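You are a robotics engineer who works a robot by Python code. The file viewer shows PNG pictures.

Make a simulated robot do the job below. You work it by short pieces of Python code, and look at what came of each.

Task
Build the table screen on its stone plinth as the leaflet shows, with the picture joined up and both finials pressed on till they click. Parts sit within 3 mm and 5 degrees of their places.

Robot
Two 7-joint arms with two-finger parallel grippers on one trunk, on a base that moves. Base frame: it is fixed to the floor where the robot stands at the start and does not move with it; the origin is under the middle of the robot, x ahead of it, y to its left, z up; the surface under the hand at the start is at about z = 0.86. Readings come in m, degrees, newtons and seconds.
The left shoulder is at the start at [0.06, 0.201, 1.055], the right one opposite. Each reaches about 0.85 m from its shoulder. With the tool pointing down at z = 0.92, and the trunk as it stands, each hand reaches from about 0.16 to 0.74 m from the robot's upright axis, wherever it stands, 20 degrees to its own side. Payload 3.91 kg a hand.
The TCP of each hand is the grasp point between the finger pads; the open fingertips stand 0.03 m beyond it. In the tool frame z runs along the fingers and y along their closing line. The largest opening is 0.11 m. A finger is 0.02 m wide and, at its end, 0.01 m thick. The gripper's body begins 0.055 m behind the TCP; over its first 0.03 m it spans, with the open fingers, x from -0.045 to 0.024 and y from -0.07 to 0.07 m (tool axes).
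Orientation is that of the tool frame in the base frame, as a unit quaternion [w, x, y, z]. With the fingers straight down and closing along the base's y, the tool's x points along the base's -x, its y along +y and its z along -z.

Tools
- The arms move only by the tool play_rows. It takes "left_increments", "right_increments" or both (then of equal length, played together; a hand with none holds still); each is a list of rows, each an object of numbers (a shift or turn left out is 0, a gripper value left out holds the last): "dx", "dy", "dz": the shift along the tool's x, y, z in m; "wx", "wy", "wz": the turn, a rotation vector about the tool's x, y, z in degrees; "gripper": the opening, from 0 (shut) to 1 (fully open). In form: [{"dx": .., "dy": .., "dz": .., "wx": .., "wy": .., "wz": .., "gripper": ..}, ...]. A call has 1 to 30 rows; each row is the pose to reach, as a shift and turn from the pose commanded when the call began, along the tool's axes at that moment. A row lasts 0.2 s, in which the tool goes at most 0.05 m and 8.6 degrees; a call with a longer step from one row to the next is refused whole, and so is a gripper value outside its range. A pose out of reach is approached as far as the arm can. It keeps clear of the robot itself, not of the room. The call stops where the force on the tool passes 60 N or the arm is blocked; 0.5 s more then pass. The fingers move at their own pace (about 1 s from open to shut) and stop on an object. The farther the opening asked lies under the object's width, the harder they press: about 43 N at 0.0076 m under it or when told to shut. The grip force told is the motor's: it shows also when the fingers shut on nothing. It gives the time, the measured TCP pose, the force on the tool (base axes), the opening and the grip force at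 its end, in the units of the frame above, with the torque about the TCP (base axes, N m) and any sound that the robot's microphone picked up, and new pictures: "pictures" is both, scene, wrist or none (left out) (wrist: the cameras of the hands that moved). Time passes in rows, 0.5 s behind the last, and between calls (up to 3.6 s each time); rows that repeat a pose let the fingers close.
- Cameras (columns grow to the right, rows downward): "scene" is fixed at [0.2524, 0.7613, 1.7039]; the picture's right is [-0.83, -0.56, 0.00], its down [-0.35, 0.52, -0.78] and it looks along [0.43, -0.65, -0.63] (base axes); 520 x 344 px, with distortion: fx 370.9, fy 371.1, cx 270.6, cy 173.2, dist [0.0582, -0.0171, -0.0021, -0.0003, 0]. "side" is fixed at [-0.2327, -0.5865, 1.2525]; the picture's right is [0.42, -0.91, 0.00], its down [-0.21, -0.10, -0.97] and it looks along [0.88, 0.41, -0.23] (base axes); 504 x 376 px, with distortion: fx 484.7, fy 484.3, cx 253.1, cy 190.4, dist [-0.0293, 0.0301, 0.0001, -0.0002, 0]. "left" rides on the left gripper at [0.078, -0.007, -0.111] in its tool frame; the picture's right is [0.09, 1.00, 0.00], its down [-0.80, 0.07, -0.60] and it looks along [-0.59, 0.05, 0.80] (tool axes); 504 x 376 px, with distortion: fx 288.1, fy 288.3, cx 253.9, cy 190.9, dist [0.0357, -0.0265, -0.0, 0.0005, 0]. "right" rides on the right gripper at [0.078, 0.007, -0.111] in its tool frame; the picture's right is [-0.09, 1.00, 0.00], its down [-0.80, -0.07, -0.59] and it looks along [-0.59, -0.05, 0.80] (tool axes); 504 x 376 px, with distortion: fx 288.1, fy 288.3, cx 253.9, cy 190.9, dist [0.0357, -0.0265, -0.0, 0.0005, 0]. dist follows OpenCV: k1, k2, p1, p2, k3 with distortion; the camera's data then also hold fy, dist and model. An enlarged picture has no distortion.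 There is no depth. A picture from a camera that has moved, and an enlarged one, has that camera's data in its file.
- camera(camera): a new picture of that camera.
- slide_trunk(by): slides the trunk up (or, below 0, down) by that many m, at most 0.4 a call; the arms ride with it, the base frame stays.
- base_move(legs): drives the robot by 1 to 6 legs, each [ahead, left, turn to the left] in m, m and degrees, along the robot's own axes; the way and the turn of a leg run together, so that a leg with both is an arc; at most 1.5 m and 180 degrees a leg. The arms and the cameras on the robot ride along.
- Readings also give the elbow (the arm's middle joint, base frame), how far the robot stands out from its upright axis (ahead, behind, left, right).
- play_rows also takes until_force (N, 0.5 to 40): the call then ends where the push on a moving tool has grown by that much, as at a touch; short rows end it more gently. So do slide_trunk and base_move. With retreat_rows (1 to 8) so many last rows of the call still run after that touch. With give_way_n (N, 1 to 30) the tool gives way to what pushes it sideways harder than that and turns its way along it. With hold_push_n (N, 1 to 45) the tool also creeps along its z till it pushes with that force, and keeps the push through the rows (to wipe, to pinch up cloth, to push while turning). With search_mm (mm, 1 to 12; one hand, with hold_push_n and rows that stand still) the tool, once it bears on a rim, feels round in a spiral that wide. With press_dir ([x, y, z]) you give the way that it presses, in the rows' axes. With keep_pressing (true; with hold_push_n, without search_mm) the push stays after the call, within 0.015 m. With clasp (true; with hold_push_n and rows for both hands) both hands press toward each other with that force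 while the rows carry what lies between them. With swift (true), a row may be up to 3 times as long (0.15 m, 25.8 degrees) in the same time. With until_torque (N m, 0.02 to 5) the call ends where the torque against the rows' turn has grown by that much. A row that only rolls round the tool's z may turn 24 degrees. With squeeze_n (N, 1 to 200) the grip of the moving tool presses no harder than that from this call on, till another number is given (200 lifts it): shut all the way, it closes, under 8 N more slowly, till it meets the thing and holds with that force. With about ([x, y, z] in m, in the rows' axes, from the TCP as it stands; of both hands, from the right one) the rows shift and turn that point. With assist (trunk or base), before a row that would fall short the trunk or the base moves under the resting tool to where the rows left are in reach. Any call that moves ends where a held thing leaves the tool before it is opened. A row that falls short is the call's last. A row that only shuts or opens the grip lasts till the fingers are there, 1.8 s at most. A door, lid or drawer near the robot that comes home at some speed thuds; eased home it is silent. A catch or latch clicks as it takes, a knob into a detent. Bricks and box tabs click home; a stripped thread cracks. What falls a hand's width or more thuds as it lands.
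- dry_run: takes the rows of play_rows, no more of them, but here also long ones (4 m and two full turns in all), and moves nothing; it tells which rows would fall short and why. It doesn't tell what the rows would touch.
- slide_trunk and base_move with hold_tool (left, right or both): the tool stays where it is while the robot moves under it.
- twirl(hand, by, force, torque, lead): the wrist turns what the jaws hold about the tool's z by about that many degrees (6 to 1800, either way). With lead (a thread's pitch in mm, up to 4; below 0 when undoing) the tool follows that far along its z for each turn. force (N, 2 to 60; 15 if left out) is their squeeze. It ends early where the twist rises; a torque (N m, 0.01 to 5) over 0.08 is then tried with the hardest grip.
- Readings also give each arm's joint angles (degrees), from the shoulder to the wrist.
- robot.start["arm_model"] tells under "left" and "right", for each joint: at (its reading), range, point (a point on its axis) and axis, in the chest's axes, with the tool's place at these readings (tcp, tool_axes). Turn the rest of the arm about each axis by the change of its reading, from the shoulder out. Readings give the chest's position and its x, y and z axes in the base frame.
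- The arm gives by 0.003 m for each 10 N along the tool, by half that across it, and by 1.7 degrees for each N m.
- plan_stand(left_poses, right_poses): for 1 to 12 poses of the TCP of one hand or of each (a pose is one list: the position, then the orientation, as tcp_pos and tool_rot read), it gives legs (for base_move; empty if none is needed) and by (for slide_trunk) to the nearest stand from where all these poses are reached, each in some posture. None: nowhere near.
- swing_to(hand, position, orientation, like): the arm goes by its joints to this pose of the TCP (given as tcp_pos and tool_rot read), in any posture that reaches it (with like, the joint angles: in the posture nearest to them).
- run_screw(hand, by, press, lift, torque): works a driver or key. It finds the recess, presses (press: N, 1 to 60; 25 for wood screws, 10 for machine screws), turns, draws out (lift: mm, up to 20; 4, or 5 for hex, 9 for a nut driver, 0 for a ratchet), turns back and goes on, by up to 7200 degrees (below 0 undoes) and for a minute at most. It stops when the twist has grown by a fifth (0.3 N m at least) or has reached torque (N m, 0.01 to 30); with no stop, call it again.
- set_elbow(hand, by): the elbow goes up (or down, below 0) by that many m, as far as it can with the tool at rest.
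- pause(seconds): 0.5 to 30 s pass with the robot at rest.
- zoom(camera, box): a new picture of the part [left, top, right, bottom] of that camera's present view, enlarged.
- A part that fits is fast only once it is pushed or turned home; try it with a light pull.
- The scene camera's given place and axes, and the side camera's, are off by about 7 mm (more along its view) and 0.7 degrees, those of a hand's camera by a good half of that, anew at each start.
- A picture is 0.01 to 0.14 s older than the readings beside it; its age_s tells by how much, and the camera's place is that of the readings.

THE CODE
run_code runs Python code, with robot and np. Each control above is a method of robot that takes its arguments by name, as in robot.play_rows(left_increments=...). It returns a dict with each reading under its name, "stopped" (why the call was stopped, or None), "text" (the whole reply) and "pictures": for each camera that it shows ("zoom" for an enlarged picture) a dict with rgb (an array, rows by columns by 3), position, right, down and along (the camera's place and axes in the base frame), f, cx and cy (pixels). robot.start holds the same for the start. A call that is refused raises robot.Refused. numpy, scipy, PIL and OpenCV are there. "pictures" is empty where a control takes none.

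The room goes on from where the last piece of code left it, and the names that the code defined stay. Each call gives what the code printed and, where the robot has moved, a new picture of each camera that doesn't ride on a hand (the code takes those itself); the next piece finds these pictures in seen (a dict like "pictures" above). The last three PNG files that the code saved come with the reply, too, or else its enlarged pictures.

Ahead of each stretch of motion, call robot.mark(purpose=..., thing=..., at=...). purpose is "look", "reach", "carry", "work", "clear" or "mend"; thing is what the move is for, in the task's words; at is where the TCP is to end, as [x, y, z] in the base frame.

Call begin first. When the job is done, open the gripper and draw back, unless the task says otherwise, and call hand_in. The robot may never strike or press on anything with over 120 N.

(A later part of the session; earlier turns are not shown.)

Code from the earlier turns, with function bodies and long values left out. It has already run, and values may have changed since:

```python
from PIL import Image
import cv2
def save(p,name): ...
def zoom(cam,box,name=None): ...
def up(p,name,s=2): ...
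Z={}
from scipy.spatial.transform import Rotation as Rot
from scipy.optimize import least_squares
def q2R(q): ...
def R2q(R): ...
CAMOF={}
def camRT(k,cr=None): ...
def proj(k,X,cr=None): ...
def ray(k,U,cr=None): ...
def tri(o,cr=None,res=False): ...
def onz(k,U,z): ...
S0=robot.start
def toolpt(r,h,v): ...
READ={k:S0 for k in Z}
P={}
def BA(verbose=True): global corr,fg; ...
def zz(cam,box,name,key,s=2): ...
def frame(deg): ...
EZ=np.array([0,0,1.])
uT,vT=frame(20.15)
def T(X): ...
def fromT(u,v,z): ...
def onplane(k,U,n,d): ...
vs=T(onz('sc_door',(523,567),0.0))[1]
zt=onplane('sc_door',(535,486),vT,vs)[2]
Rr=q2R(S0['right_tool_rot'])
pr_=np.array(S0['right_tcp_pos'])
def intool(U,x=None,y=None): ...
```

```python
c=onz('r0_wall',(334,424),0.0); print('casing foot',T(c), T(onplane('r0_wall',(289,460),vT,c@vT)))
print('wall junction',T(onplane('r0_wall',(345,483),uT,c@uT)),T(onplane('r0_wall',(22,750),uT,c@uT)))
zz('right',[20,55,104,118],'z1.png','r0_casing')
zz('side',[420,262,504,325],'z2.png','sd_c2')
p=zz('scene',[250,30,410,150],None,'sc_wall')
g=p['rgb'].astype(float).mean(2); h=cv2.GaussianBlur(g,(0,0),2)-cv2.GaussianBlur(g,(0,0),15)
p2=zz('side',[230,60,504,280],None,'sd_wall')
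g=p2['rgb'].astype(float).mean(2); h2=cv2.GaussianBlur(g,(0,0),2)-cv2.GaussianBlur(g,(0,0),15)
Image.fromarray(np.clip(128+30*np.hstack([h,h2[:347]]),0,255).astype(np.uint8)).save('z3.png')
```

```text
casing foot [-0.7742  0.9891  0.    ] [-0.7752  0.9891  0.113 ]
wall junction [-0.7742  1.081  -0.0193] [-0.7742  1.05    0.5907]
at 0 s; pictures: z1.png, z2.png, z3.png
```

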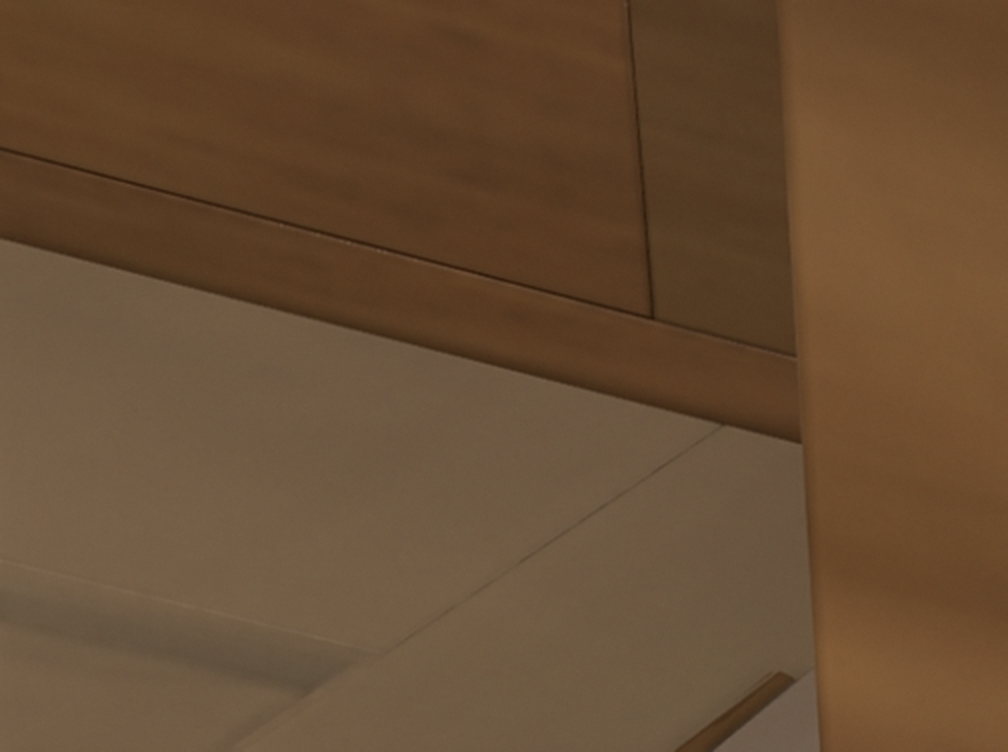

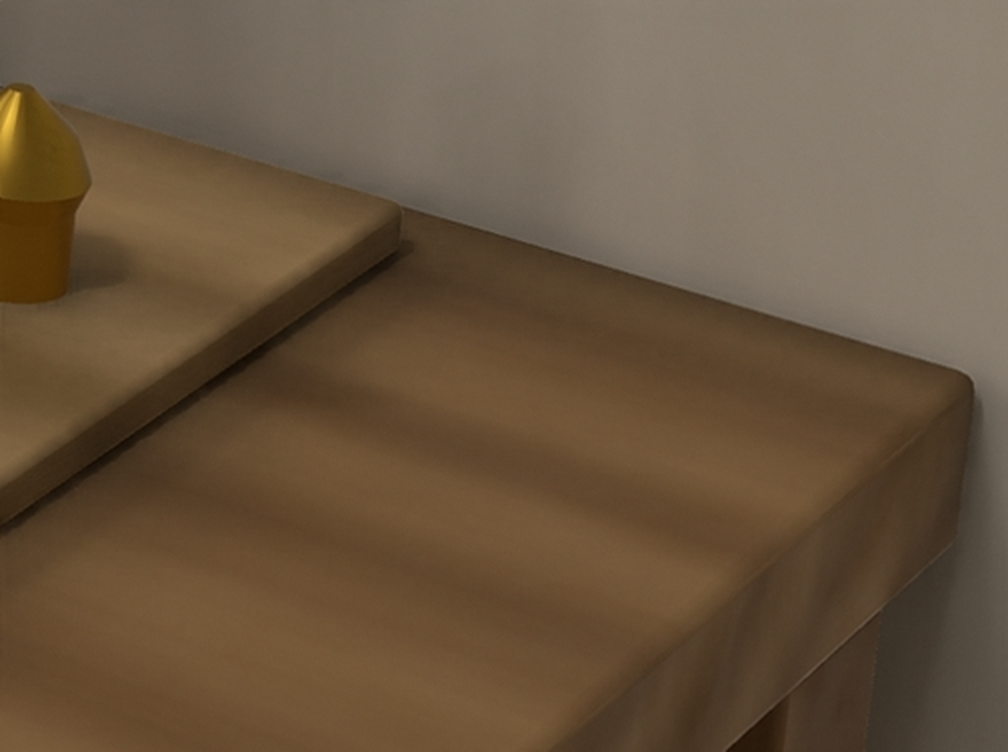

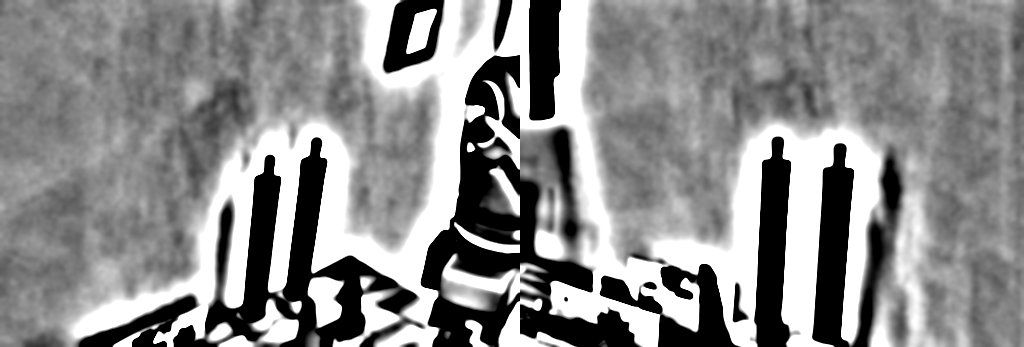

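```python
def sample(k,X,img=None):
    sh=X.shape[:-1]; U=(proj(k,X.reshape(-1,3))-.5)/2
    im=Z[k]['rgb'] if img is None else img
    return cv2.remap(im,U[:,0].reshape(sh).astype(np.float32),U[:,1].reshape(sh).astype(np.float32),cv2.INTER_CUBIC)
def avgzoom(cam,box,key,n=4):
    ims=[zz(cam,box,None,key)['rgb'].astype(np.float32) for i in range(n)]
    return np.mean(ims,0)
a=avgzoom('scene',[220,0,400,150],'sc_wall').mean(2); b=avgzoom('side',[230,20,504,240],'sd_wall').mean(2)
uu,zz_=np.meshgrid(np.arange(0.12,-0.2,-.001),np.arange(1.25,1.13,-.001))
uu2,zz2=np.meshgrid(np.arange(0.16,-0.03,-.001),np.arange(1.2,0.96,-.001))
def hp(g): return cv2.GaussianBlur(g,(0,0),2)-cv2.GaussianBlur(g,(0,0),12)
for v in np.arange(.87,.93,.004):
    out=[]
    for U_,Z_ in ((uu,zz_),(uu2,zz2)):
        X=U_[...,None]*uT+v*vT+Z_[...,None]*EZ
        A=np.clip(hp(sample('sc_wall',X,a)),-1.5,1.5);B=np.clip(hp(sample('sd_wall',X,b)),-1.5,1.5)
        out.append(np.corrcoef(A.ravel(),B.ravel())[0,1])
    print(round(v,3),np.round(out,2))
```

```text
0.87 [0.14 0.25]
0.874 [0.14 0.27]
0.878 [0.16 0.33]
0.882 [0.36 0.49]
0.886 [0.63 0.67]
0.89 [0.66 0.69]
0.894 [0.41 0.52]
0.898 [0.17 0.33]
0.902 [0.07 0.28]
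0.906 [0.05 0.19]
0.91 [0.07 0.11]
0.914 [0.1  0.12]
0.918 [0.09 0.14]
0.922 [0.06 0.14]
0.926 [0.03 0.11]
0.93 [0.01 0.07]
at 0 s; pictures: 046_zoom.png, 047_zoom.png, 048_zoom.png
```

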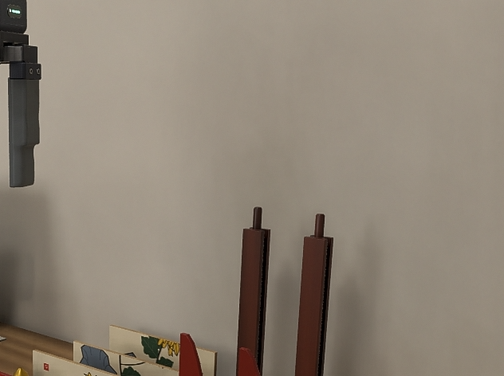

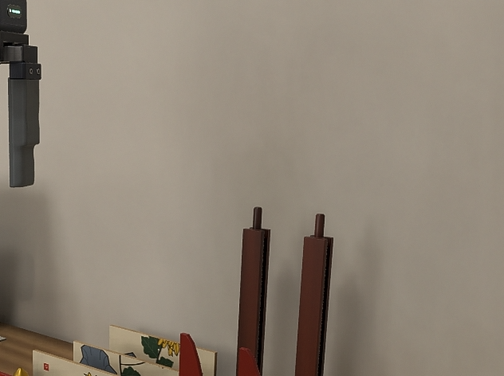

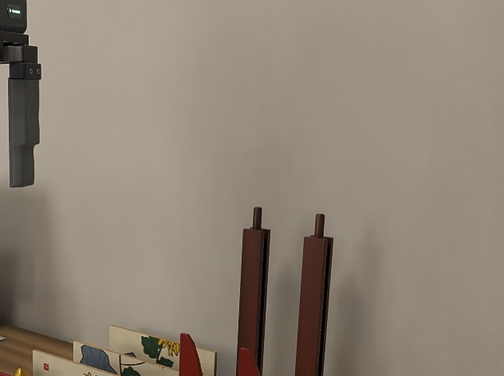

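```python
def onv(k,U,v): return T(onplane(k,U,vT,v))
def onu(k,U,u): return T(onplane(k,U,uT,u))
def oz(k,U,z): return T(onz(k,U,z))
print('post top A (scene)');
for U in [(385,252),(398,258),(414,250),(415,265),(428,271),(487,249),(476,243)]: print(U,oz('sc_posttop',U,1.0931))
print('post B right face (side)')
for U in [(773,299),(793,295),(815,289),(835,286)]: print(U,onu('sd_posttop',U,-.1982))
print('pin',onv('sd_posttop',(706,200),.821),onv('sd_posttop',(770,200),.821))
print('post foot',onv('sd_br',(616,346),.811),onv('sd_br',(698,370),.811),onv('sc_br',(253,303),.811),onv('sc_br',(308,278),.811))
print('br2 foot',oz('sd_br',(374,461),.8827),oz('sd_br',(521,506),.8827),oz('sd_br',(531,502),.8827),oz('sc_br',(592,383),.8827),oz('sc_br',(602,389),.8827),oz('sc_br',(693,346),.8827))
print('br1 foot',oz('sd_br',(133,378),.8827),oz('sd_br',(262,420),.8827),oz('sc_br',(420,467),.8827),oz('sc_br',(430,474),.8827),oz('sc_br',(527,427),.8827))
print('br2 outline')
for U in [(374,461),(391,100),(419,107),(440,145),(460,200),(474,260),(483,320),(485,362),(500,385),(518,412),(529,460),(521,506),(425,479),(487,499)]: print(U,onv('sd_br',U,.7098))
print('rail',oz('sd_rail',(91,253),.8675),oz('sd_rail',(752,526),.8675),oz('sd_rail',(804,530),.8675),oz('sd_rail',(817,520),.8675),oz('sd_rail',(80,236),.8675))
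print('rail sc',oz('sc_fing',(62,550),.8675),oz('sc_fing',(74,558),.8675),oz('sc_fing',(104,557),.8675))
print('top rail',oz('sd_br',(651,576),.8675),oz('sd_br',(698,549),.8675),oz('sd_br',(575,483),.8795),oz('sd_br',(653,530),.8795),oz('sd_br',(700,504),.8795),oz('sc_br',(86,540),.8795),oz('sc_br',(85,570),.8675),oz('sc_br',(135,577),.8795))
print('fin2',[onv('sd_br',U,.787) for U in [(873,423),(864,541)]])
zz('side',[400,255,444,295],'z1.png','sd_fin2')
zz('scene',[266,135,326,175],'z2.png','sc_p2')
zz('side',[225,225,305,285],'z3.png','sd_ap')
```

```text
post top A (scene)
(385, 252) [-0.0916  0.8282  1.0931]
(398, 258) [-0.092   0.8229  1.0931]
(414, 250) [-0.0997  0.8239  1.0931]
(415, 265) [-0.093   0.8164  1.0931]
(428, 271) [-0.0934  0.8111  1.0931]
(487, 249) [-0.1184  0.8109  1.0931]
(476, 243) [-0.1185  0.8159  1.0931]
post B right face (side)
(773, 299) [-0.1982  0.8107  1.0931]
(793, 295) [-0.1982  0.817   1.0929]
(815, 289) [-0.1982  0.8241  1.0929]
(835, 286) [-0.1982  0.8306  1.0926]
pin [-0.1801  0.821   1.1055] [-0.1911  0.821   1.1067]
post foot [-0.1725  0.811   0.8902] [-0.1977  0.811   0.8901] [-0.095   0.811   0.8894] [-0.1205  0.811   0.8894]
br2 foot [-0.1598  0.7112  0.8827] [-0.2027  0.7136  0.8827] [-0.2032  0.7175  0.8827] [-0.1603  0.7163  0.8827] [-0.1604  0.7119  0.8827] [-0.2036  0.7111  0.8827]
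br1 foot [-0.0793  0.7124  0.8827] [-0.1227  0.7132  0.8827] [-0.0807  0.7166  0.8827] [-0.0806  0.7119  0.8827] [-0.1247  0.7116  0.8827]
br2 outline
(374, 461) [-0.1608  0.7098  0.8834]
(391, 100) [-0.1609  0.7098  0.9829]
(419, 107) [-0.1693  0.7098  0.9828]
(440, 145) [-0.176   0.7098  0.9742]
(460, 200) [-0.1826  0.7098  0.9612]
(474, 260) [-0.1875  0.7098  0.9463]
(483, 320) [-0.191   0.7098  0.9311]
(485, 362) [-0.1923  0.7098  0.9201]
(500, 385) [-0.1969  0.7098  0.9152]
(518, 412) [-0.2025  0.7098  0.9095]
(529, 460) [-0.2064  0.7098  0.8976]
(521, 506) [-0.2049  0.7098  0.8846]
(425, 479) [-0.1765  0.7098  0.8832]
(487, 499) [-0.195   0.7098  0.8834]
rail [-0.0751  0.5775  0.8675] [-0.2457  0.5791  0.8675] [-0.2536  0.5847  0.8675] [-0.2532  0.5896  0.8675] [-0.0674  0.5821  0.8675]
rail sc [-0.069   0.5865  0.8675] [-0.069   0.5817  0.8675] [-0.0767  0.5766  0.8675]
top rail [-0.2314  0.7295  0.8675] [-0.2319  0.7523  0.8675] [-0.2013  0.7423  0.8795] [-0.2306  0.7306  0.8795] [-0.2311  0.7532  0.8795] [0.0292 0.7545 0.8795] [0.0288 0.7542 0.8675] [0.0296 0.731  0.8795]
fin2 [array([-0.2598,  0.787 ,  0.9002]), array([-0.26  ,  0.787 ,  0.8674])]
at 0 s; pictures: z1.png, z2.png, z3.png
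```

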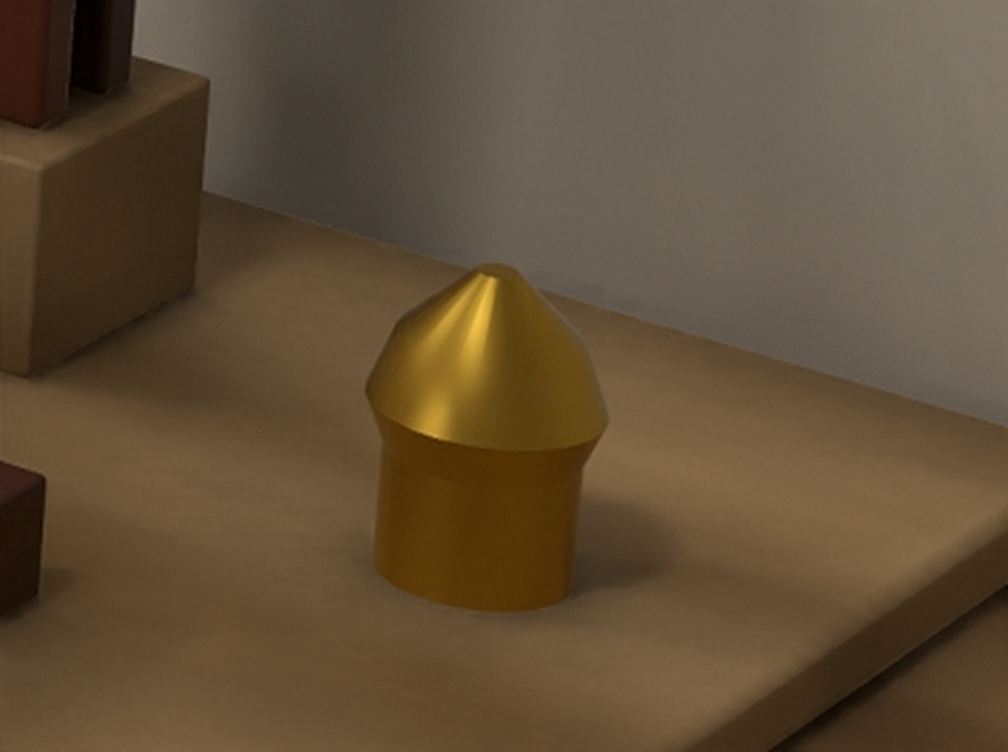

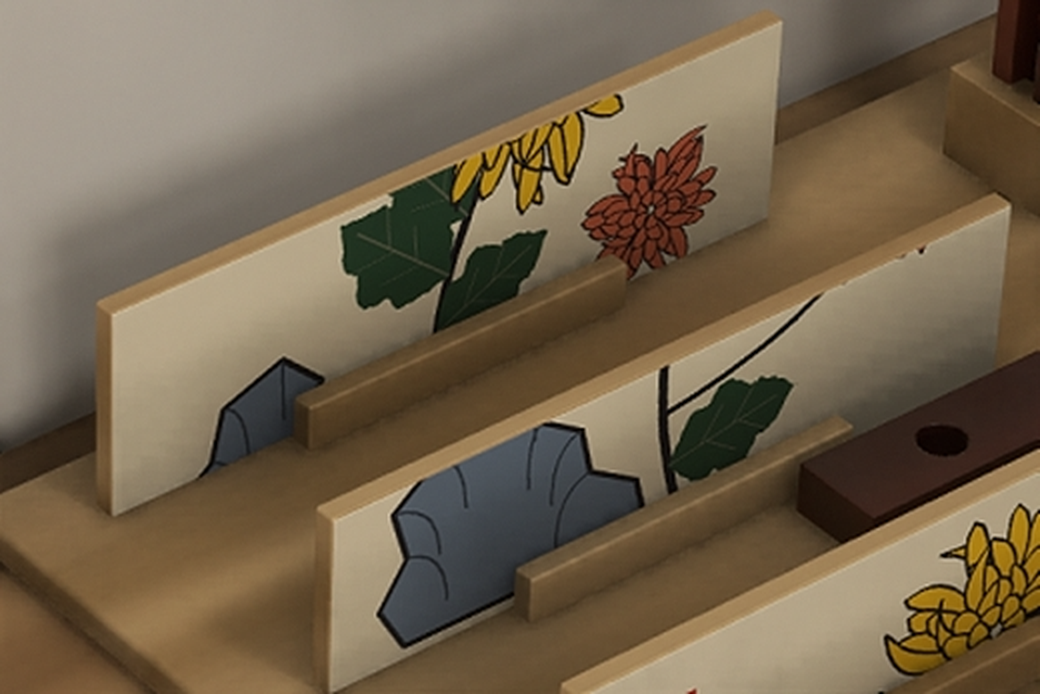

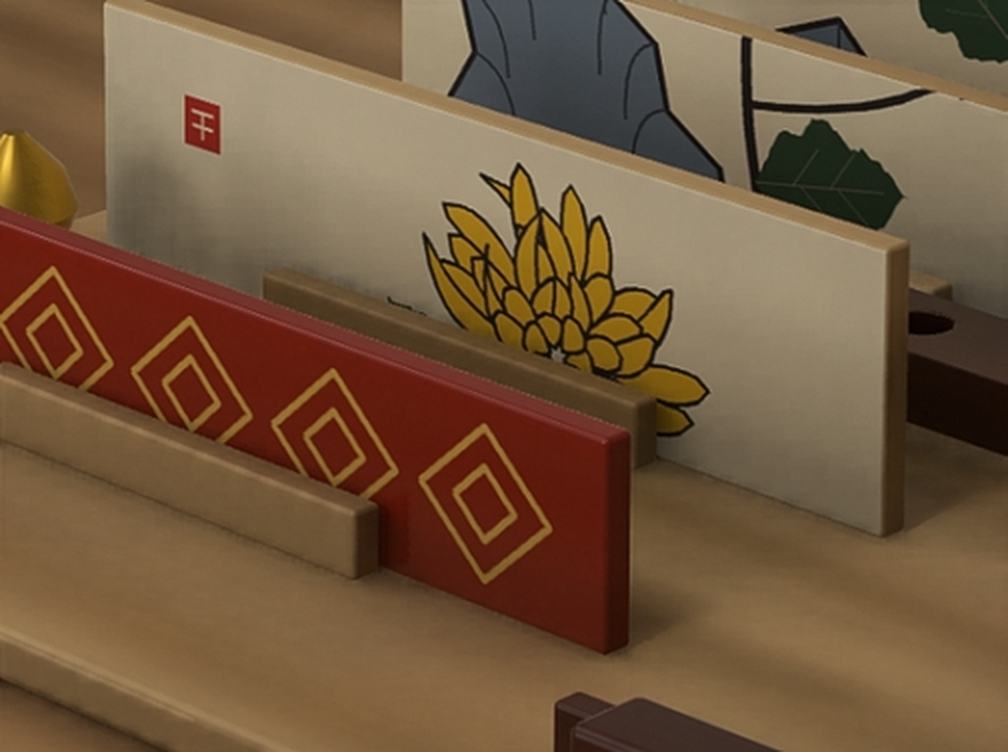

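```python
print('p2',[oz('sc_p2',U,.9193) for U in [(97,303),(111,315),(782,21),(768,11)]], oz('sc_p2',(113,517),.8675))
print('p2 holder',oz('sc_p2',(307,449),.8675),oz('sc_p2',(296,439),.8675),oz('sc_p2',(626,306),.8675), onv('sc_p2',(308,408),.836))
print('p1',[oz('sc_p2',U,.9117) for U in [(317,509),(331,521),(1011,204),(998,193)]])
print('ap',[oz('sd_ap',U,.8675) for U in [(607,655),(628,644),(357,580),(378,569),(884,537),(903,528)]], onv('sd_ap',(358,514),.618))
AM=S0['arm_model']
def FK(h,q,allp=False):
    m=AM[h]; R=np.eye(3); t=np.zeros(3); pts=[]
    for i in range(7):
        p=np.array(m['point'][i]); a=np.array(m['axis'][i]); a=a/np.linalg.norm(a)
        pts.append(R@p+t)
        Ri=Rot.from_rotvec(a*np.radians(q[i]-m['at'][i])).as_matrix()
        t=R@(p-Ri@p)+t; R=R@Ri
    pos=R@np.array(m['tcp'])+t; Rt=R@np.array(m['tool_axes']).T
    return (pos,Rt,pts) if allp else (pos,Rt)
def IK(h,pos,R,q0,w=2e-5):
    rg=np.array(AM[h]['range'])
    def f(q):
        p,Rt=FK(h,q); return np.concatenate([p-pos,0.2*Rot.from_matrix(Rt@R.T).as_rotvec(),w*(q-q0)*np.array([.3,.5,1,.3,1,.3,.1])])
    s=least_squares(f,np.clip(q0,rg[:,0]+2,rg[:,1]-2),bounds=(rg[:,0]+1,rg[:,1]-1),x_scale=50)
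    return s.x,np.linalg.norm(s.fun[:6])
def Rz(d): return Rot.from_euler('z',d,degrees=True).as_matrix()
def Rax(a,d): return Rot.from_rotvec(np.array(a)*np.radians(d)).as_matrix()
def Rdown(x): x=np.array(x,float); z=-EZ; return np.stack([x,np.cross(z,x),z],1)
aP=np.degrees(np.arctan2(*( (P['pl_tBL']-P['pl_tBR'])[:2]))); print(aP)
uP,vP=frame(aP)
mR=np.mean([P['mR_'+k] for k in('BL','BR','FL','FR')],0); sR=np.mean([P['sR_'+k] for k in('BL','BR','FL','FR')],0)
mL=np.mean([onz('sc_pl',U,.8868) for U in[(246,422),(280,407),(298,439),(265,455)]],0); sL=np.mean([onz('sc_pl',U,.8868) for U in[(155,480),(206,455),(214,470),(163,495)]],0)
cP=(mR+mL)/2
for X in (mR,mL,sR,sL): print(T(X),(X-cP)@uP,(X-cP)@vP)
RT=Rdown(-uT); RP=Rdown(-uP)
def tilt(R,d): return R@Rax([0,1,0],d)   # d>0: fingers swing toward tool +x
print(T(tilt(RT,-30)[:,2]),T(RT[:,1]))
poses=[('postB',fromT(-.1855,.821,1.12),RT),('mR',mR+.235*EZ,RP),('postA',fromT(-.1055,.821,1.12),RT),('mL',mL+.235*EZ,RP),
('br2',fromT(-.195,.713,.955),tilt(RT,-30)),('sR',sR-.01*uP+.075*EZ,tilt(RP,-30)),('br1',fromT(-.115,.713,.955),tilt(RT,-30)),('sLmid',sL+.275*EZ-.2*uP,Rz(90)@tilt(RP,-30)),('sL',sL+.01*uP+.075*EZ,Rz(180)@tilt(RP,-30)),('sLmid',sL+.275*EZ-.2*uP,Rz(90)@RP),
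('ap',fromT(.08,.627,.915),RT),('apP',cP+.05*EZ,RP),('rail',fromT(-.135,.586,.90),RT),('p2',fromT(.08,.84,.937),Rax(uT,-12)@RT),('top',cP+.29*EZ,RP),('toprail',fromT(-.1,.743,.9),RT),('fin2',fromT(-.26,.787,.9),RT)]
def evalstand(u,v,hd,zc=1.145):
    b=fromT(u,v,zc); Rb=Rz(hd); q=np.array(AM['right']['at'])
    print('stand',u,v,hd,'shoulder',T(b+Rb@[.059,-.201,0]))
    for n,p,R in poses:
        q0=q.copy(); q0[2]=15;q0[4]=-15; q0[3]=max(q0[3],60)
        q,e=IK('right',Rb.T@(p-b),Rb.T@R,q0); w=p-.205*R[:,2]
        print('  ',n,np.round(q),round(e,4),'d',round(np.linalg.norm(w-b-Rb@[.059,-.201,0]),3))
evalstand(.1,.05,45)
```

```text
p2 [array([0.1473, 0.8459, 0.9193]), array([0.1475, 0.8408, 0.9193]), array([-0.0384,  0.8412,  0.9193]), array([-0.0386,  0.8461,  0.9193])] [0.1479 0.8391 0.8675]
p2 holder [0.0999 0.8334 0.8675] [0.0996 0.8376 0.8675] [0.0104 0.8327 0.8675] [0.0978 0.836  0.876 ]
p1 [array([0.1477, 0.771 , 0.9117]), array([0.1478, 0.7662, 0.9117]), array([-0.0388,  0.7667,  0.9117]), array([-0.0394,  0.7714,  0.9117])]
ap [array([-0.0391,  0.6237,  0.8675]), array([-0.0386,  0.629 ,  0.8675]), array([0.0091, 0.6171, 0.8675]), array([0.0098, 0.6226, 0.8675]), array([-0.0395,  0.6892,  0.8675]), array([-0.0393,  0.6942,  0.8675])] [0.0096 0.618  0.8783]
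25.42105816116393
[0.3191 0.4646 0.8868] -0.09975864730503323 -9.65178065557539e-05
[0.5177 0.4831 0.8868] 0.09975864730503316 9.651780655566867e-05
[0.2862 0.4615 0.8869] -0.13276182618012244 -9.496801473181396e-05
[0.5508 0.4859 0.8868] 0.132951658210313 -0.00017849609897113315
[ 0.5    0.    -0.866] [ 0. -1.  0.]
stand 0.1 0.05 45 shoulder [0.0691 0.2572 1.145 ]
   postB [  92.   47.   15.   15.  -13.   98. -112.] 0.0 d 0.644
   mR [ 22.   6.  20. 110. -24.  65. -11.] 0.0 d 0.372
   postA [  86.   36.   14.   37.  -13.   88. -103.] 0.0 d 0.617
   mL [  1.  38.  12.  70. -28.  78.  -4.] 0.0 d 0.534
   br2 [ 117.   49.   28.   52.    7.   80. -129.] 0.0 d 0.585
   sR [ 61.  18.  28. 141. -16.  -4. -45.] 0.0 d 0.221
   br1 [ 114.   42.   30.   68.    8.   69. -124.] 0.0 d 0.539
   sLmid [  34.   17.   25.   90.   -0.   85. -116.] 0.0 d 0.458
   sL [  14.   83.   65.   40.  -84.  114. -171.] 0.0272 d 0.64
   sLmid [  12.    9.   15.  101.  -23.   73. -100.] 0.0 d 0.416
   ap [ 67.  24.   5. 111. -23.  29. -69.] 0.0 d 0.371
   apP [  8.  40.   2. 102. -33.  41.  -0.] 0.0 d 0.411
   rail [ 109.   27.   15.  107.   -9.   28. -114.] 0.0 d 0.389
   p2 [ 68.  41.   9.  68. -22.  44. -76.] 0.0 d 0.54
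   top [  7.  19.  16.  86. -25.  79.  -6.] 0.0 d 0.474
   toprail [  91.   39.   12.   75.  -14.   47. -101.] 0.0 d 0.516
   fin2 [ 102.   59.   16.   32.  -13.   70. -118.] 0.0 d 0.625
at 0 s; pictures: none, as the robot has not moved
```

```python
def brpose(edge,out,zf,t,camout=True,d=.028,h=.018):
    # edge: xy of straight edge, out: direction toward the curve
    z=-out*np.sin(np.radians(t))-EZ*np.cos(np.radians(t))
    x=(out*np.cos(np.radians(t))-EZ*np.sin(np.radians(t)))*(1 if camout else -1)
    R=np.stack([x,np.cross(z,x),z],1)
    tip=np.array([edge[0],edge[1],zf])+out*d+h*EZ
    return tip-.03*z,R
for (u,v,hd) in [(.14,.055,45),(.18,.055,45),(.25,.055,45),(.11,.06,55),(.2,.06,55),(.2,.065,35)]:
    b=fromT(u,v,1.145); Rb=Rz(hd); print(u,v,hd,T(b+Rb@[.059,-.201,0]))
    for t,co,q7 in ((20,True,160),(37,False,0)):
        p,R=brpose(mL+.0065*uP,uP,.8868+.015,t,co)
        q,e=IK('right',Rb.T@(p-b),Rb.T@R,np.array([0,50,15,60,-15,80,q7])); print('   L',t,np.round(q),round(e,4))
    p,R=brpose(mR-.0065*uP,-uP,.8868,20)
    q,e=IK('right',Rb.T@(p-b),Rb.T@R,np.array([50,20,15,140,-15,0,-40])); print('   R',np.round(q),round(e,4))
    p,R=brpose(fromT(-.1605,.7135,0),-uT,.8827+.02,20)
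    q,e=IK('right',Rb.T@(p-b),Rb.T@R,np.array([110,50,15,60,-15,80,-120])); print('   b2',np.round(q),round(e,4))
def pl(p,R): return [float(a) for a in list(p)+R2q(R)]
r=robot.plan_stand(right_poses=[pl(fromT(-.1855,.821,1.10),RT),pl(mL+.215*EZ,RP),pl(*brpose(mL+.0065*uP,uP,.9,20)),pl(*brpose(mR-.0065*uP,-uP,.8868,20)),pl(*brpose(fromT(-.1605,.7135,0),-uT,.8827,20)),pl(fromT(.08,.84,.937),Rax(uT,-12)@RT)])
print(r['text'])
```

```text
0.14 0.055 45 [0.1091 0.2622 1.145 ]
   L 20 [ -3.  64.  -6.  57. -21.  81. 171.] 0.0
   L 37 [ -1.  81.   2.  28. -30. 110. -12.] 0.0
   R [ 42.  19.   4. 142. -13.  -3. -48.] 0.0
   b2 [ 117.   49.   27.   50.   -0.   76. -128.] 0.0
0.18 0.055 45 [0.1491 0.2622 1.145 ]
   L 20 [ -3.  58.  -8.  69. -20.  74. 171.] 0.0
   L 37 [  1.  71.   3.  48. -30. 100.  -7.] 0.0
   R [ 66.  16.  19. 144. -16.  -2. -56.] 0.0
   b2 [ 117.   55.   26.   38.   -1.   83. -131.] 0.0
0.25 0.055 45 [0.2191 0.2622 1.145 ]
   L 20 [ -2.  48. -10.  87. -22.  65. 171.] 0.0
   L 37 [  5.  60.   3.  70. -32.  89.  -4.] 0.0
   R [  63.   12.   -7.  146. -104.  -15.   15.] 0.0001
   b2 [ 114.   70.   26.    3.   -4.  101. -135.] 0.0105
0.11 0.06 55 [0.1155 0.2694 1.145 ]
   L 20 [  5.  59.  -8.  60. -19.  79. 171.] 0.0
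   L 37 [  8.  75.   2.  33. -29. 107.  -9.] 0.0
   R [ 61.  16.  13. 143. -15.  -4. -47.] 0.0
   b2 [ 128.   50.   25.   51.    4.   76. -131.] 0.0
0.2 0.06 55 [0.2055 0.2694 1.145 ]
   L 20 [  5.  47. -11.  84. -20.  66. 171.] 0.0
   L 37 [ 13.  58.   3.  68. -31.  91.  -3.] 0.0
   R [ 81.  11.   6. 147. -94. -14.   9.] 0.0001
   b2 [ 124.   72.   27.    3.   -2.  102. -135.] 0.0
0.2 0.065 35 [0.1336 0.2637 1.145 ]
   L 20 [-13.  63.  -7.  65. -20.  76. 171.] 0.0
   L 37 [ -9.  78.   2.  41. -30. 103.  -8.] 0.0
   R [ 38.  19.   4. 144. -13.  -3. -54.] 0.0
   b2 [ 107.   51.   25.   44.   -3.   80. -129.] 0.0
legs: None
by: None
at 0 s; pictures: scene, side
```

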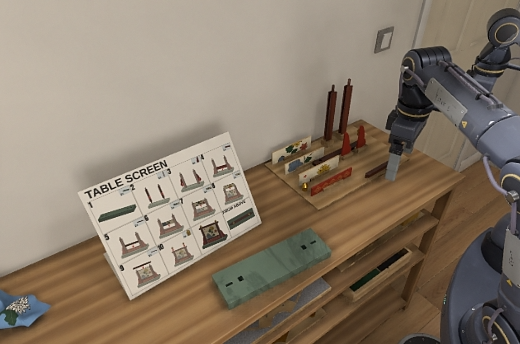

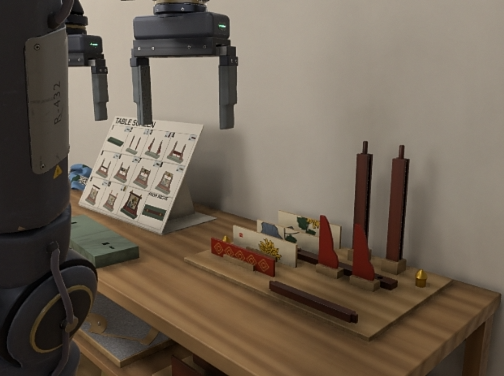

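```python
def legs_end(legs,x=0,y=0,h=0):
    for a,l,t in legs:
        n=50
        for i in range(n):
            hh=np.radians(h+t*(i+.5)/n); x+=(a*np.cos(hh)-l*np.sin(hh))/n; y+=(a*np.sin(hh)+l*np.cos(hh))/n
        h+=t
    return x,y,h
for nm,ps in [('postB',[pl(fromT(-.1855,.821,1.10),RT)]),
  ('posts',[pl(fromT(-.1855,.821,1.10),RT),pl(fromT(-.1055,.821,1.10),RT),pl(mR+.215*EZ,RP)]),
  ('posts+mL',[pl(fromT(-.1855,.821,1.10),RT),pl(fromT(-.1055,.821,1.10),RT),pl(mR+.215*EZ,RP),pl(mL+.215*EZ,RP)]),
  ('p2',[pl(fromT(.08,.84,.937),Rax(uT,-12)@RT),pl(cP+.29*EZ,RP),pl(cP+.05*EZ,RP)]),
  ('far',[pl(fromT(.08,.92,.937),RT)]),('farther',[pl(fromT(.08,1.1,.937),RT)])]:
    r=robot.plan_stand(right_poses=ps); print(nm,r['text'].replace('\n',' '))
    if r.get('legs'):
        x,y,h=legs_end(r['legs']); print('   ',T([x,y,0]),h,'shoulder',T(np.array([x,y,0])+Rz(h)@[.059,-.201,0]))
```

```text
postB legs: [[0.075, -0.075, 0.0], [0.0, 0.0, 60.0]] by: 0.0
    [-0.0446  0.0962  0.    ] 60.0 shoulder [-0.0208  0.3044  0.    ]
posts legs: [[0.075, -0.075, 0.0], [0.0, 0.0, 60.0]] by: 0.0
    [-0.0446  0.0962  0.    ] 60.0 shoulder [-0.0208  0.3044  0.    ]
posts+mL legs: None by: None
p2 legs: [[0.15, 0.15, 0.0], [0.0, 0.0, 15.0]] by: 0.0
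    [0.1925 0.0891 0.    ] 15.0 shoulder [0.0621 0.2531 0.    ]
far legs: None by: None
farther legs: None by: None
at 0 s; pictures: scene, side
```

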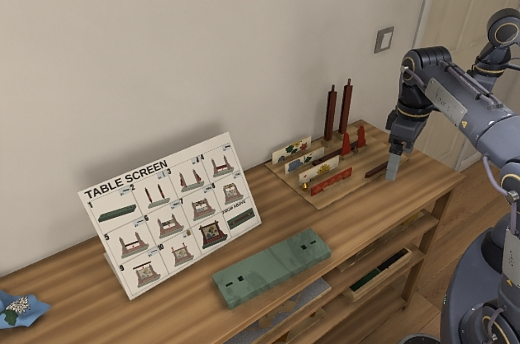

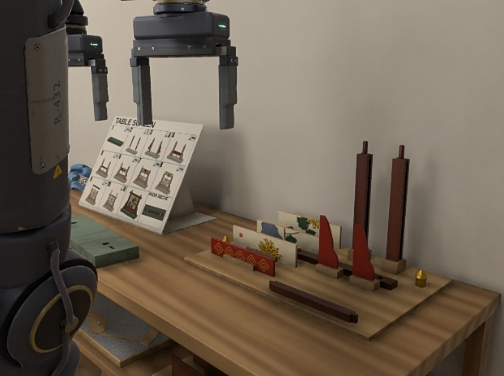

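```python
def orth(R):
    U,_,Vt=np.linalg.svd(R); return U@Vt
Rch=orth(np.array(S0['chest axes']).T)
MNT={}
for h,k in (('left','l0_pl'),('right','r0_pl')):
    Rt=Rch@orth(np.array(AM[h]['tool_axes']).T); p=Z[k]
    Rc=orth(np.stack([p['right'],p['down'],p['along']],1))
    MNT[h]=(Rt.T@Rc,np.array([.078,-.007 if h=='left' else .007,-.111]))
    print(h,MNT[h][0].T)
def pose_from_pic(h,p):
    Rc=orth(np.stack([p['right'],p['down'],p['along']],1)); Rt=Rc@MNT[h][0].T
    return np.array(p['position'])-Rt@MNT[h][1],Rt
def pose(h='right'): return pose_from_pic(h,robot.camera(camera=h)['pictures'][h])
def row(p0,R0,p,R,g=None):
    d=R0.T@(p-p0); w=np.degrees(Rot.from_matrix(R0.T@R).as_rotvec())
    r=dict(dx=float(d[0]),dy=float(d[1]),dz=float(d[2]),wx=float(w[0]),wy=float(w[1]),wz=float(w[2]))
    if g is not None: r['gripper']=float(g)
    return r
p0,R0=pose(); print(p0,R0)
def virt(stand,poses):
    u,v,hd,dz=stand; b=fromT(u,v,dz); Rb=Rz(hd)
    rows=[row(p0,R0,Rb.T@(p-b),Rb.T@R) for p,R in poses]
    return robot.dry_run(right_increments=rows)
st=(.11,.075,45,.085)
r=virt(st,[(fromT(-.1055,.821,1.16),RT),(fromT(-.1055,.821,1.075),RT),(mL+.215*EZ,RP),(mL+.27*EZ,RP),(fromT(-.1855,.821,1.16),RT),(fromT(-.1855,.821,1.075),RT),(mR+.215*EZ,RP)])
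print(r['text']); print(r.keys())
```

```text
left [[ 0.087   0.9962  0.0003]
 [-0.8015  0.0702 -0.5939]
 [-0.5916  0.0514  0.8046]]
right [[-0.0886  0.9961 -0.0006]
 [-0.8015 -0.0716 -0.5936]
 [-0.5913 -0.0521  0.8047]]
[ 0.2848 -0.2467  1.2192] [[-1.     -0.0001 -0.0001]
 [-0.0001  1.      0.0001]
 [ 0.0001  0.0001 -1.    ]]
every row is in reach
dict_keys(['stopped', 'text', 'every row is in reach', 'pictures'])
at 0 s; pictures: scene, side
```

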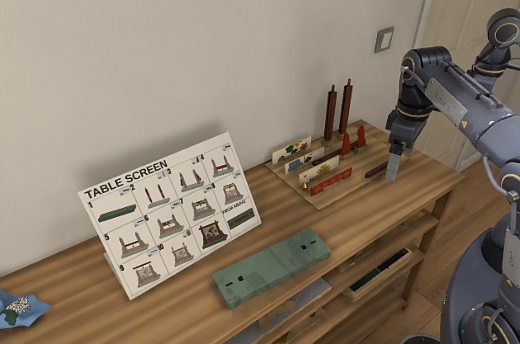

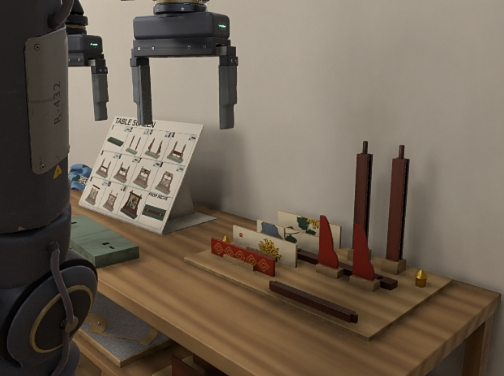

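```python
def upz(pr,dz): return (pr[0]+dz*EZ,pr[1])
for st in [(.11,.075,45,.085),(.14,.075,45,.085),(.16,.075,35,.085)]:
    print(st)
    b2=brpose(fromT(-.1605,.7135,0),-uT,.8827,20); b1=brpose(fromT(-.0805,.7135,0),-uT,.8827,20)
    bR=brpose(mR-.0065*uP,-uP,.8868,20); bL=brpose(mL+.0065*uP,uP,.8868,20)
    print(' posts',virt(st,[(fromT(-.1855,.821,1.16),RT),(fromT(-.1855,.821,1.075),RT),(mR+.215*EZ,RP)])['text'])
    print(' R',virt(st,[upz(b2,.08),b2,upz(b2,.12),upz(bR,.1),bR])['text'])
    mid=(fromT(.3,.6,1.2),Rz(-60)@b1[1]); mid2=(fromT(.5,.55,1.2),Rz(-130)@b1[1])
    for sg in (1,-1):
        mid=(fromT(.2,.65,1.15),Rz(sg*60)@b1[1]); mid2=(fromT(.5,.55,1.2),Rz(sg*130)@b1[1])
        print(' L',sg,virt(st,[upz(b1,.08),b1,upz(b1,.12),mid,mid2,upz(bL,.1),bL])['text'])
    b1=brpose(fromT(-.0805,.7135,0),-uT,.8827,35,False); bL=brpose(mL+.0065*uP,uP,.8868,35,False)
    for sg in (1,-1):
        mid=(fromT(.2,.65,1.15),Rz(sg*60)@b1[1]); mid2=(fromT(.5,.55,1.2),Rz(sg*130)@b1[1])
        print(' LB',sg,virt(st,[(fromT(.1,.6,1.15),Rdown(-vT)),upz(b1,.08),b1,upz(b1,.12),mid,mid2,upz(bL,.1),bL])['text'])
    print(' rest',virt(st,[(fromT(.08,.627,.915),RT),(cP+.29*EZ,RP),(cP+.05*EZ,RP),(cP+.29*EZ,RP),(fromT(-.135,.586,.90),RT),(fromT(.08,.84,.937),Rax(uT,-12)@RT),(fromT(-.1,.743,.9),RT),(fromT(-.26,.787,.9),RT)])['text'])
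```

```text
(0.11, 0.075, 45, 0.085)
 posts every row is in reach
 R every row is in reach
 L 1 every row is in reach
 L -1 every row is in reach
 LB 1 right hand would fall short: row 6, 7 (row 6: joint 6 at its end (1 is at the shoulder); short by 0.094 m and 21.0 degrees; another posture of the arm reaches the last pose; with assist the robot looks for a place from which the rows are in reach)
 LB -1 right hand would fall short: row 7 (row 7: joint 6 at its end (1 is at the shoulder); short by 0.026 m and 7.0 degrees; another posture of the arm reaches the last pose; with assist the robot looks for a place from which the rows are in reach)
 rest every row is in reach
(0.14, 0.075, 45, 0.085)
 posts right hand would fall short: row 1 (row 1: joint 4 at its end (1 is at the shoulder); short by 0.006 m and 0.0 degrees; another posture of the arm reaches the last pose; with assist the robot looks for a place from which the rows are in reach)
 R every row is in reach
 L 1 every row is in reach
 L -1 every row is in reach
 LB 1 right hand would fall short: row 6, 7 (row 6: joint 6 at its end (1 is at the shoulder); short by 0.079 m and 18.0 degrees; another posture of the arm reaches the last pose; with assist the robot looks for a place from which the rows are in reach)
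 LB -1 every row is in reach
 rest every row is in reach
(0.16, 0.075, 35, 0.085)
 posts right hand would fall short: row 1 (row 1: joint 4 at its end (1 is at the shoulder); short by 0.005 m and 0.0 degrees; another posture of the arm reaches the last pose; with assist the robot looks for a place from which the rows are in reach)
 R every row is in reach
 L 1 every row is in reach
 L -1 every row is in reach
 LB 1 right hand would fall short: row 6, 7 (row 6: joint 6 at its end (1 is at the shoulder); short by 0.095 m and 21.0 degrees; another posture of the arm reaches the last pose; with assist the robot looks for a place from which the rows are in reach)
 LB -1 every row is in reach
 rest every row is in reach
at 0 s; pictures: scene, side
```

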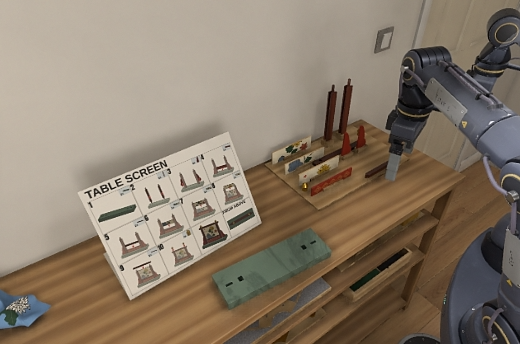

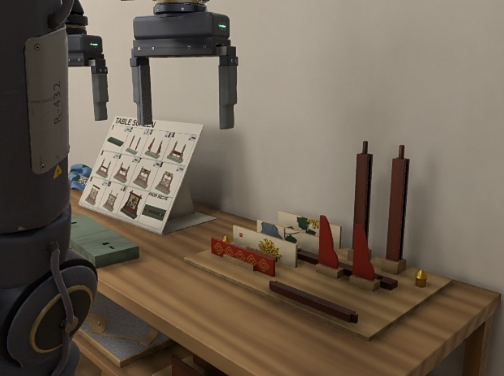

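```python
def L3(p): return [float(round(a,4)) for a in p]
def show(r,h='right'):
    print('t',r.get('t'),'stopped',r['stopped'],'| T',T(r[h+'_tcp_pos']),'F',T(r[h+'_force']).round(1),'M',T(r[h+'_ft_torque']).round(2),'gap',r[h+'_finger_gap'],'grip',r[h+'_grip_force'],'q',r[h+'_joint angles'])
    for k in r:
        if k not in S0: print('   ',k,r[k])
robot.mark(purpose='reach',thing='post',at=L3(fromT(-.1055,.821,1.075)))
r=robot.base_move(legs=[[0.05,0,45],[0.0834,0.0032,0]]); print(r['text'])
if not r['stopped']:
    r=robot.slide_trunk(by=0.085); print(r['text'])
x,y,hd=r['robot x, y, heading']; print(T([x,y,0]),hd)
print(T(pose()[0]),T(pose('left')[0]))
```

```text
t: 3.5
left_tcp_pos: [0.3445, 0.3709, 1.2097]
left_tool_rot: [-0.002, -0.387, 0.922, 0.0]
left_force: [0.6, -0.3, -0.6]
left_ft_torque: [-0.02, 0.0, 0.0]
left_finger_gap: 0.11
left_grip_force: 0.1
left_joint angles: [-40.9, 19.9, 1.5, 77.1, -15.3, 96.8, 42.4]
left_elbow: [0.032, 0.3535, 1.3799]
right_tcp_pos: [0.4805, 0.1111, 1.2172]
right_tool_rot: [-0.002, -0.387, 0.922, 0.0]
right_force: [-0.8, -0.4, -0.3]
right_ft_torque: [0.02, -0.01, 0.02]
right_finger_gap: 0.1099
right_grip_force: 0.1
right_joint angles: [2.8, -13.0, 17.6, 96.4, -15.7, 100.8, 11.9]
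right_elbow: [0.3097, -0.1453, 1.3699]
trunk travel left (down, up): [-0.499, 0.091]
robot x, y, heading: [0.1025, 0.0829, 45.3]
stands out: [0.431, 0.287, 0.316, 0.378]
chest position: [0.104, 0.0816, 1.0542]
chest axes: [[0.7006, 0.7136, -0.0016], [-0.7136, 0.7006, 0.0005], [0.0015, 0.0008, 1.0]]
t: 5.1
left_tcp_pos: [0.3431, 0.3704, 1.2954]
left_tool_rot: [-0.001, -0.387, 0.922, 0.0]
left_force: [0.0, -0.3, 0.1]
left_ft_torque: [0.03, -0.03, -0.01]
left_finger_gap: 0.11
left_grip_force: 0.1
left_joint angles: [-40.6, 19.8, 1.9, 77.2, -15.4, 96.7, 42.5]
left_elbow: [0.0336, 0.353, 1.4642]
right_tcp_pos: [0.4775, 0.1096, 1.3017]
right_tool_rot: [-0.002, -0.387, 0.922, 0.0]
right_force: [0.3, -0.5, 0.0]
right_ft_torque: [0.01, 0.01, 0.02]
right_finger_gap: 0.1099
right_grip_force: 0.1
right_joint angles: [2.8, -13.1, 17.6, 96.6, -15.7, 100.6, 11.9]
right_elbow: [0.3105, -0.1494, 1.4497]
trunk travel left (down, up): [-0.584, 0.006]
robot x, y, heading: [0.1024, 0.0828, 45.3]
stands out: [0.43, 0.287, 0.316, 0.378]
chest position: [0.1024, 0.0807, 1.1395]
chest axes: [[0.7006, 0.7135, -0.001], [-0.7135, 0.7006, 0.0005], [0.001, 0.0004, 1.0]]
[0.113  0.0676 0.    ] 45.3
[0.2689 0.4103 1.3036] [0.4685 0.1945 1.2955]
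at 5 s; pictures: scene, side
```

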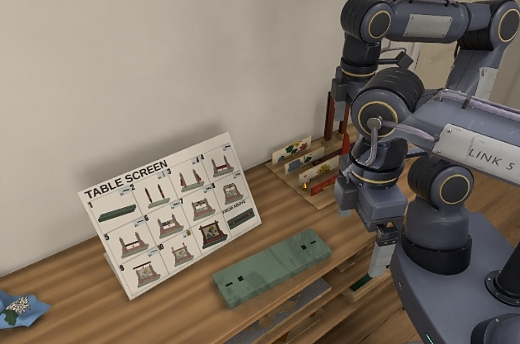

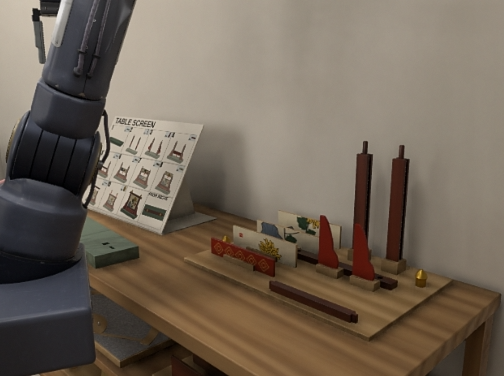

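```python
GAP={'left':.11,'right':.11}
def zz(cam,box,name,key,s=2):
    r=robot.zoom(camera=cam,box=[float(b) for b in box]); p=r['pictures']['zoom']
    if name: up(p,name,s)
    Z[key]=p; CAMOF[key]=cam
    rd={}
    for h in ('left','right'):
        pp,RR=pose_from_pic(h,p) if cam==h else pose(h)
        rd[h+'_tcp_pos']=pp; rd[h+'_tool_rot']=R2q(RR); rd[h+'_finger_gap']=GAP[h]
    READ[key]=rd; return p
rd0={}
for h,k in (('left','l0_pl'),('right','r0_pl')):
    pp,RR=pose_from_pic(h,Z[k]); rd0[h+'_tcp_pos']=pp; rd0[h+'_tool_rot']=R2q(RR); rd0[h+'_finger_gap']=.11
for k in list(READ): READ[k]=rd0
zz('right',[0,0,504,376],'z1.png','r1_all')
zz('right',[110,80,330,245],'z2.png','r1_pl')
zz('left',[0,0,504,376],'z3.png','l1_all')
```

```text
at 5 s; pictures: z1.png, z2.png, z3.png
```

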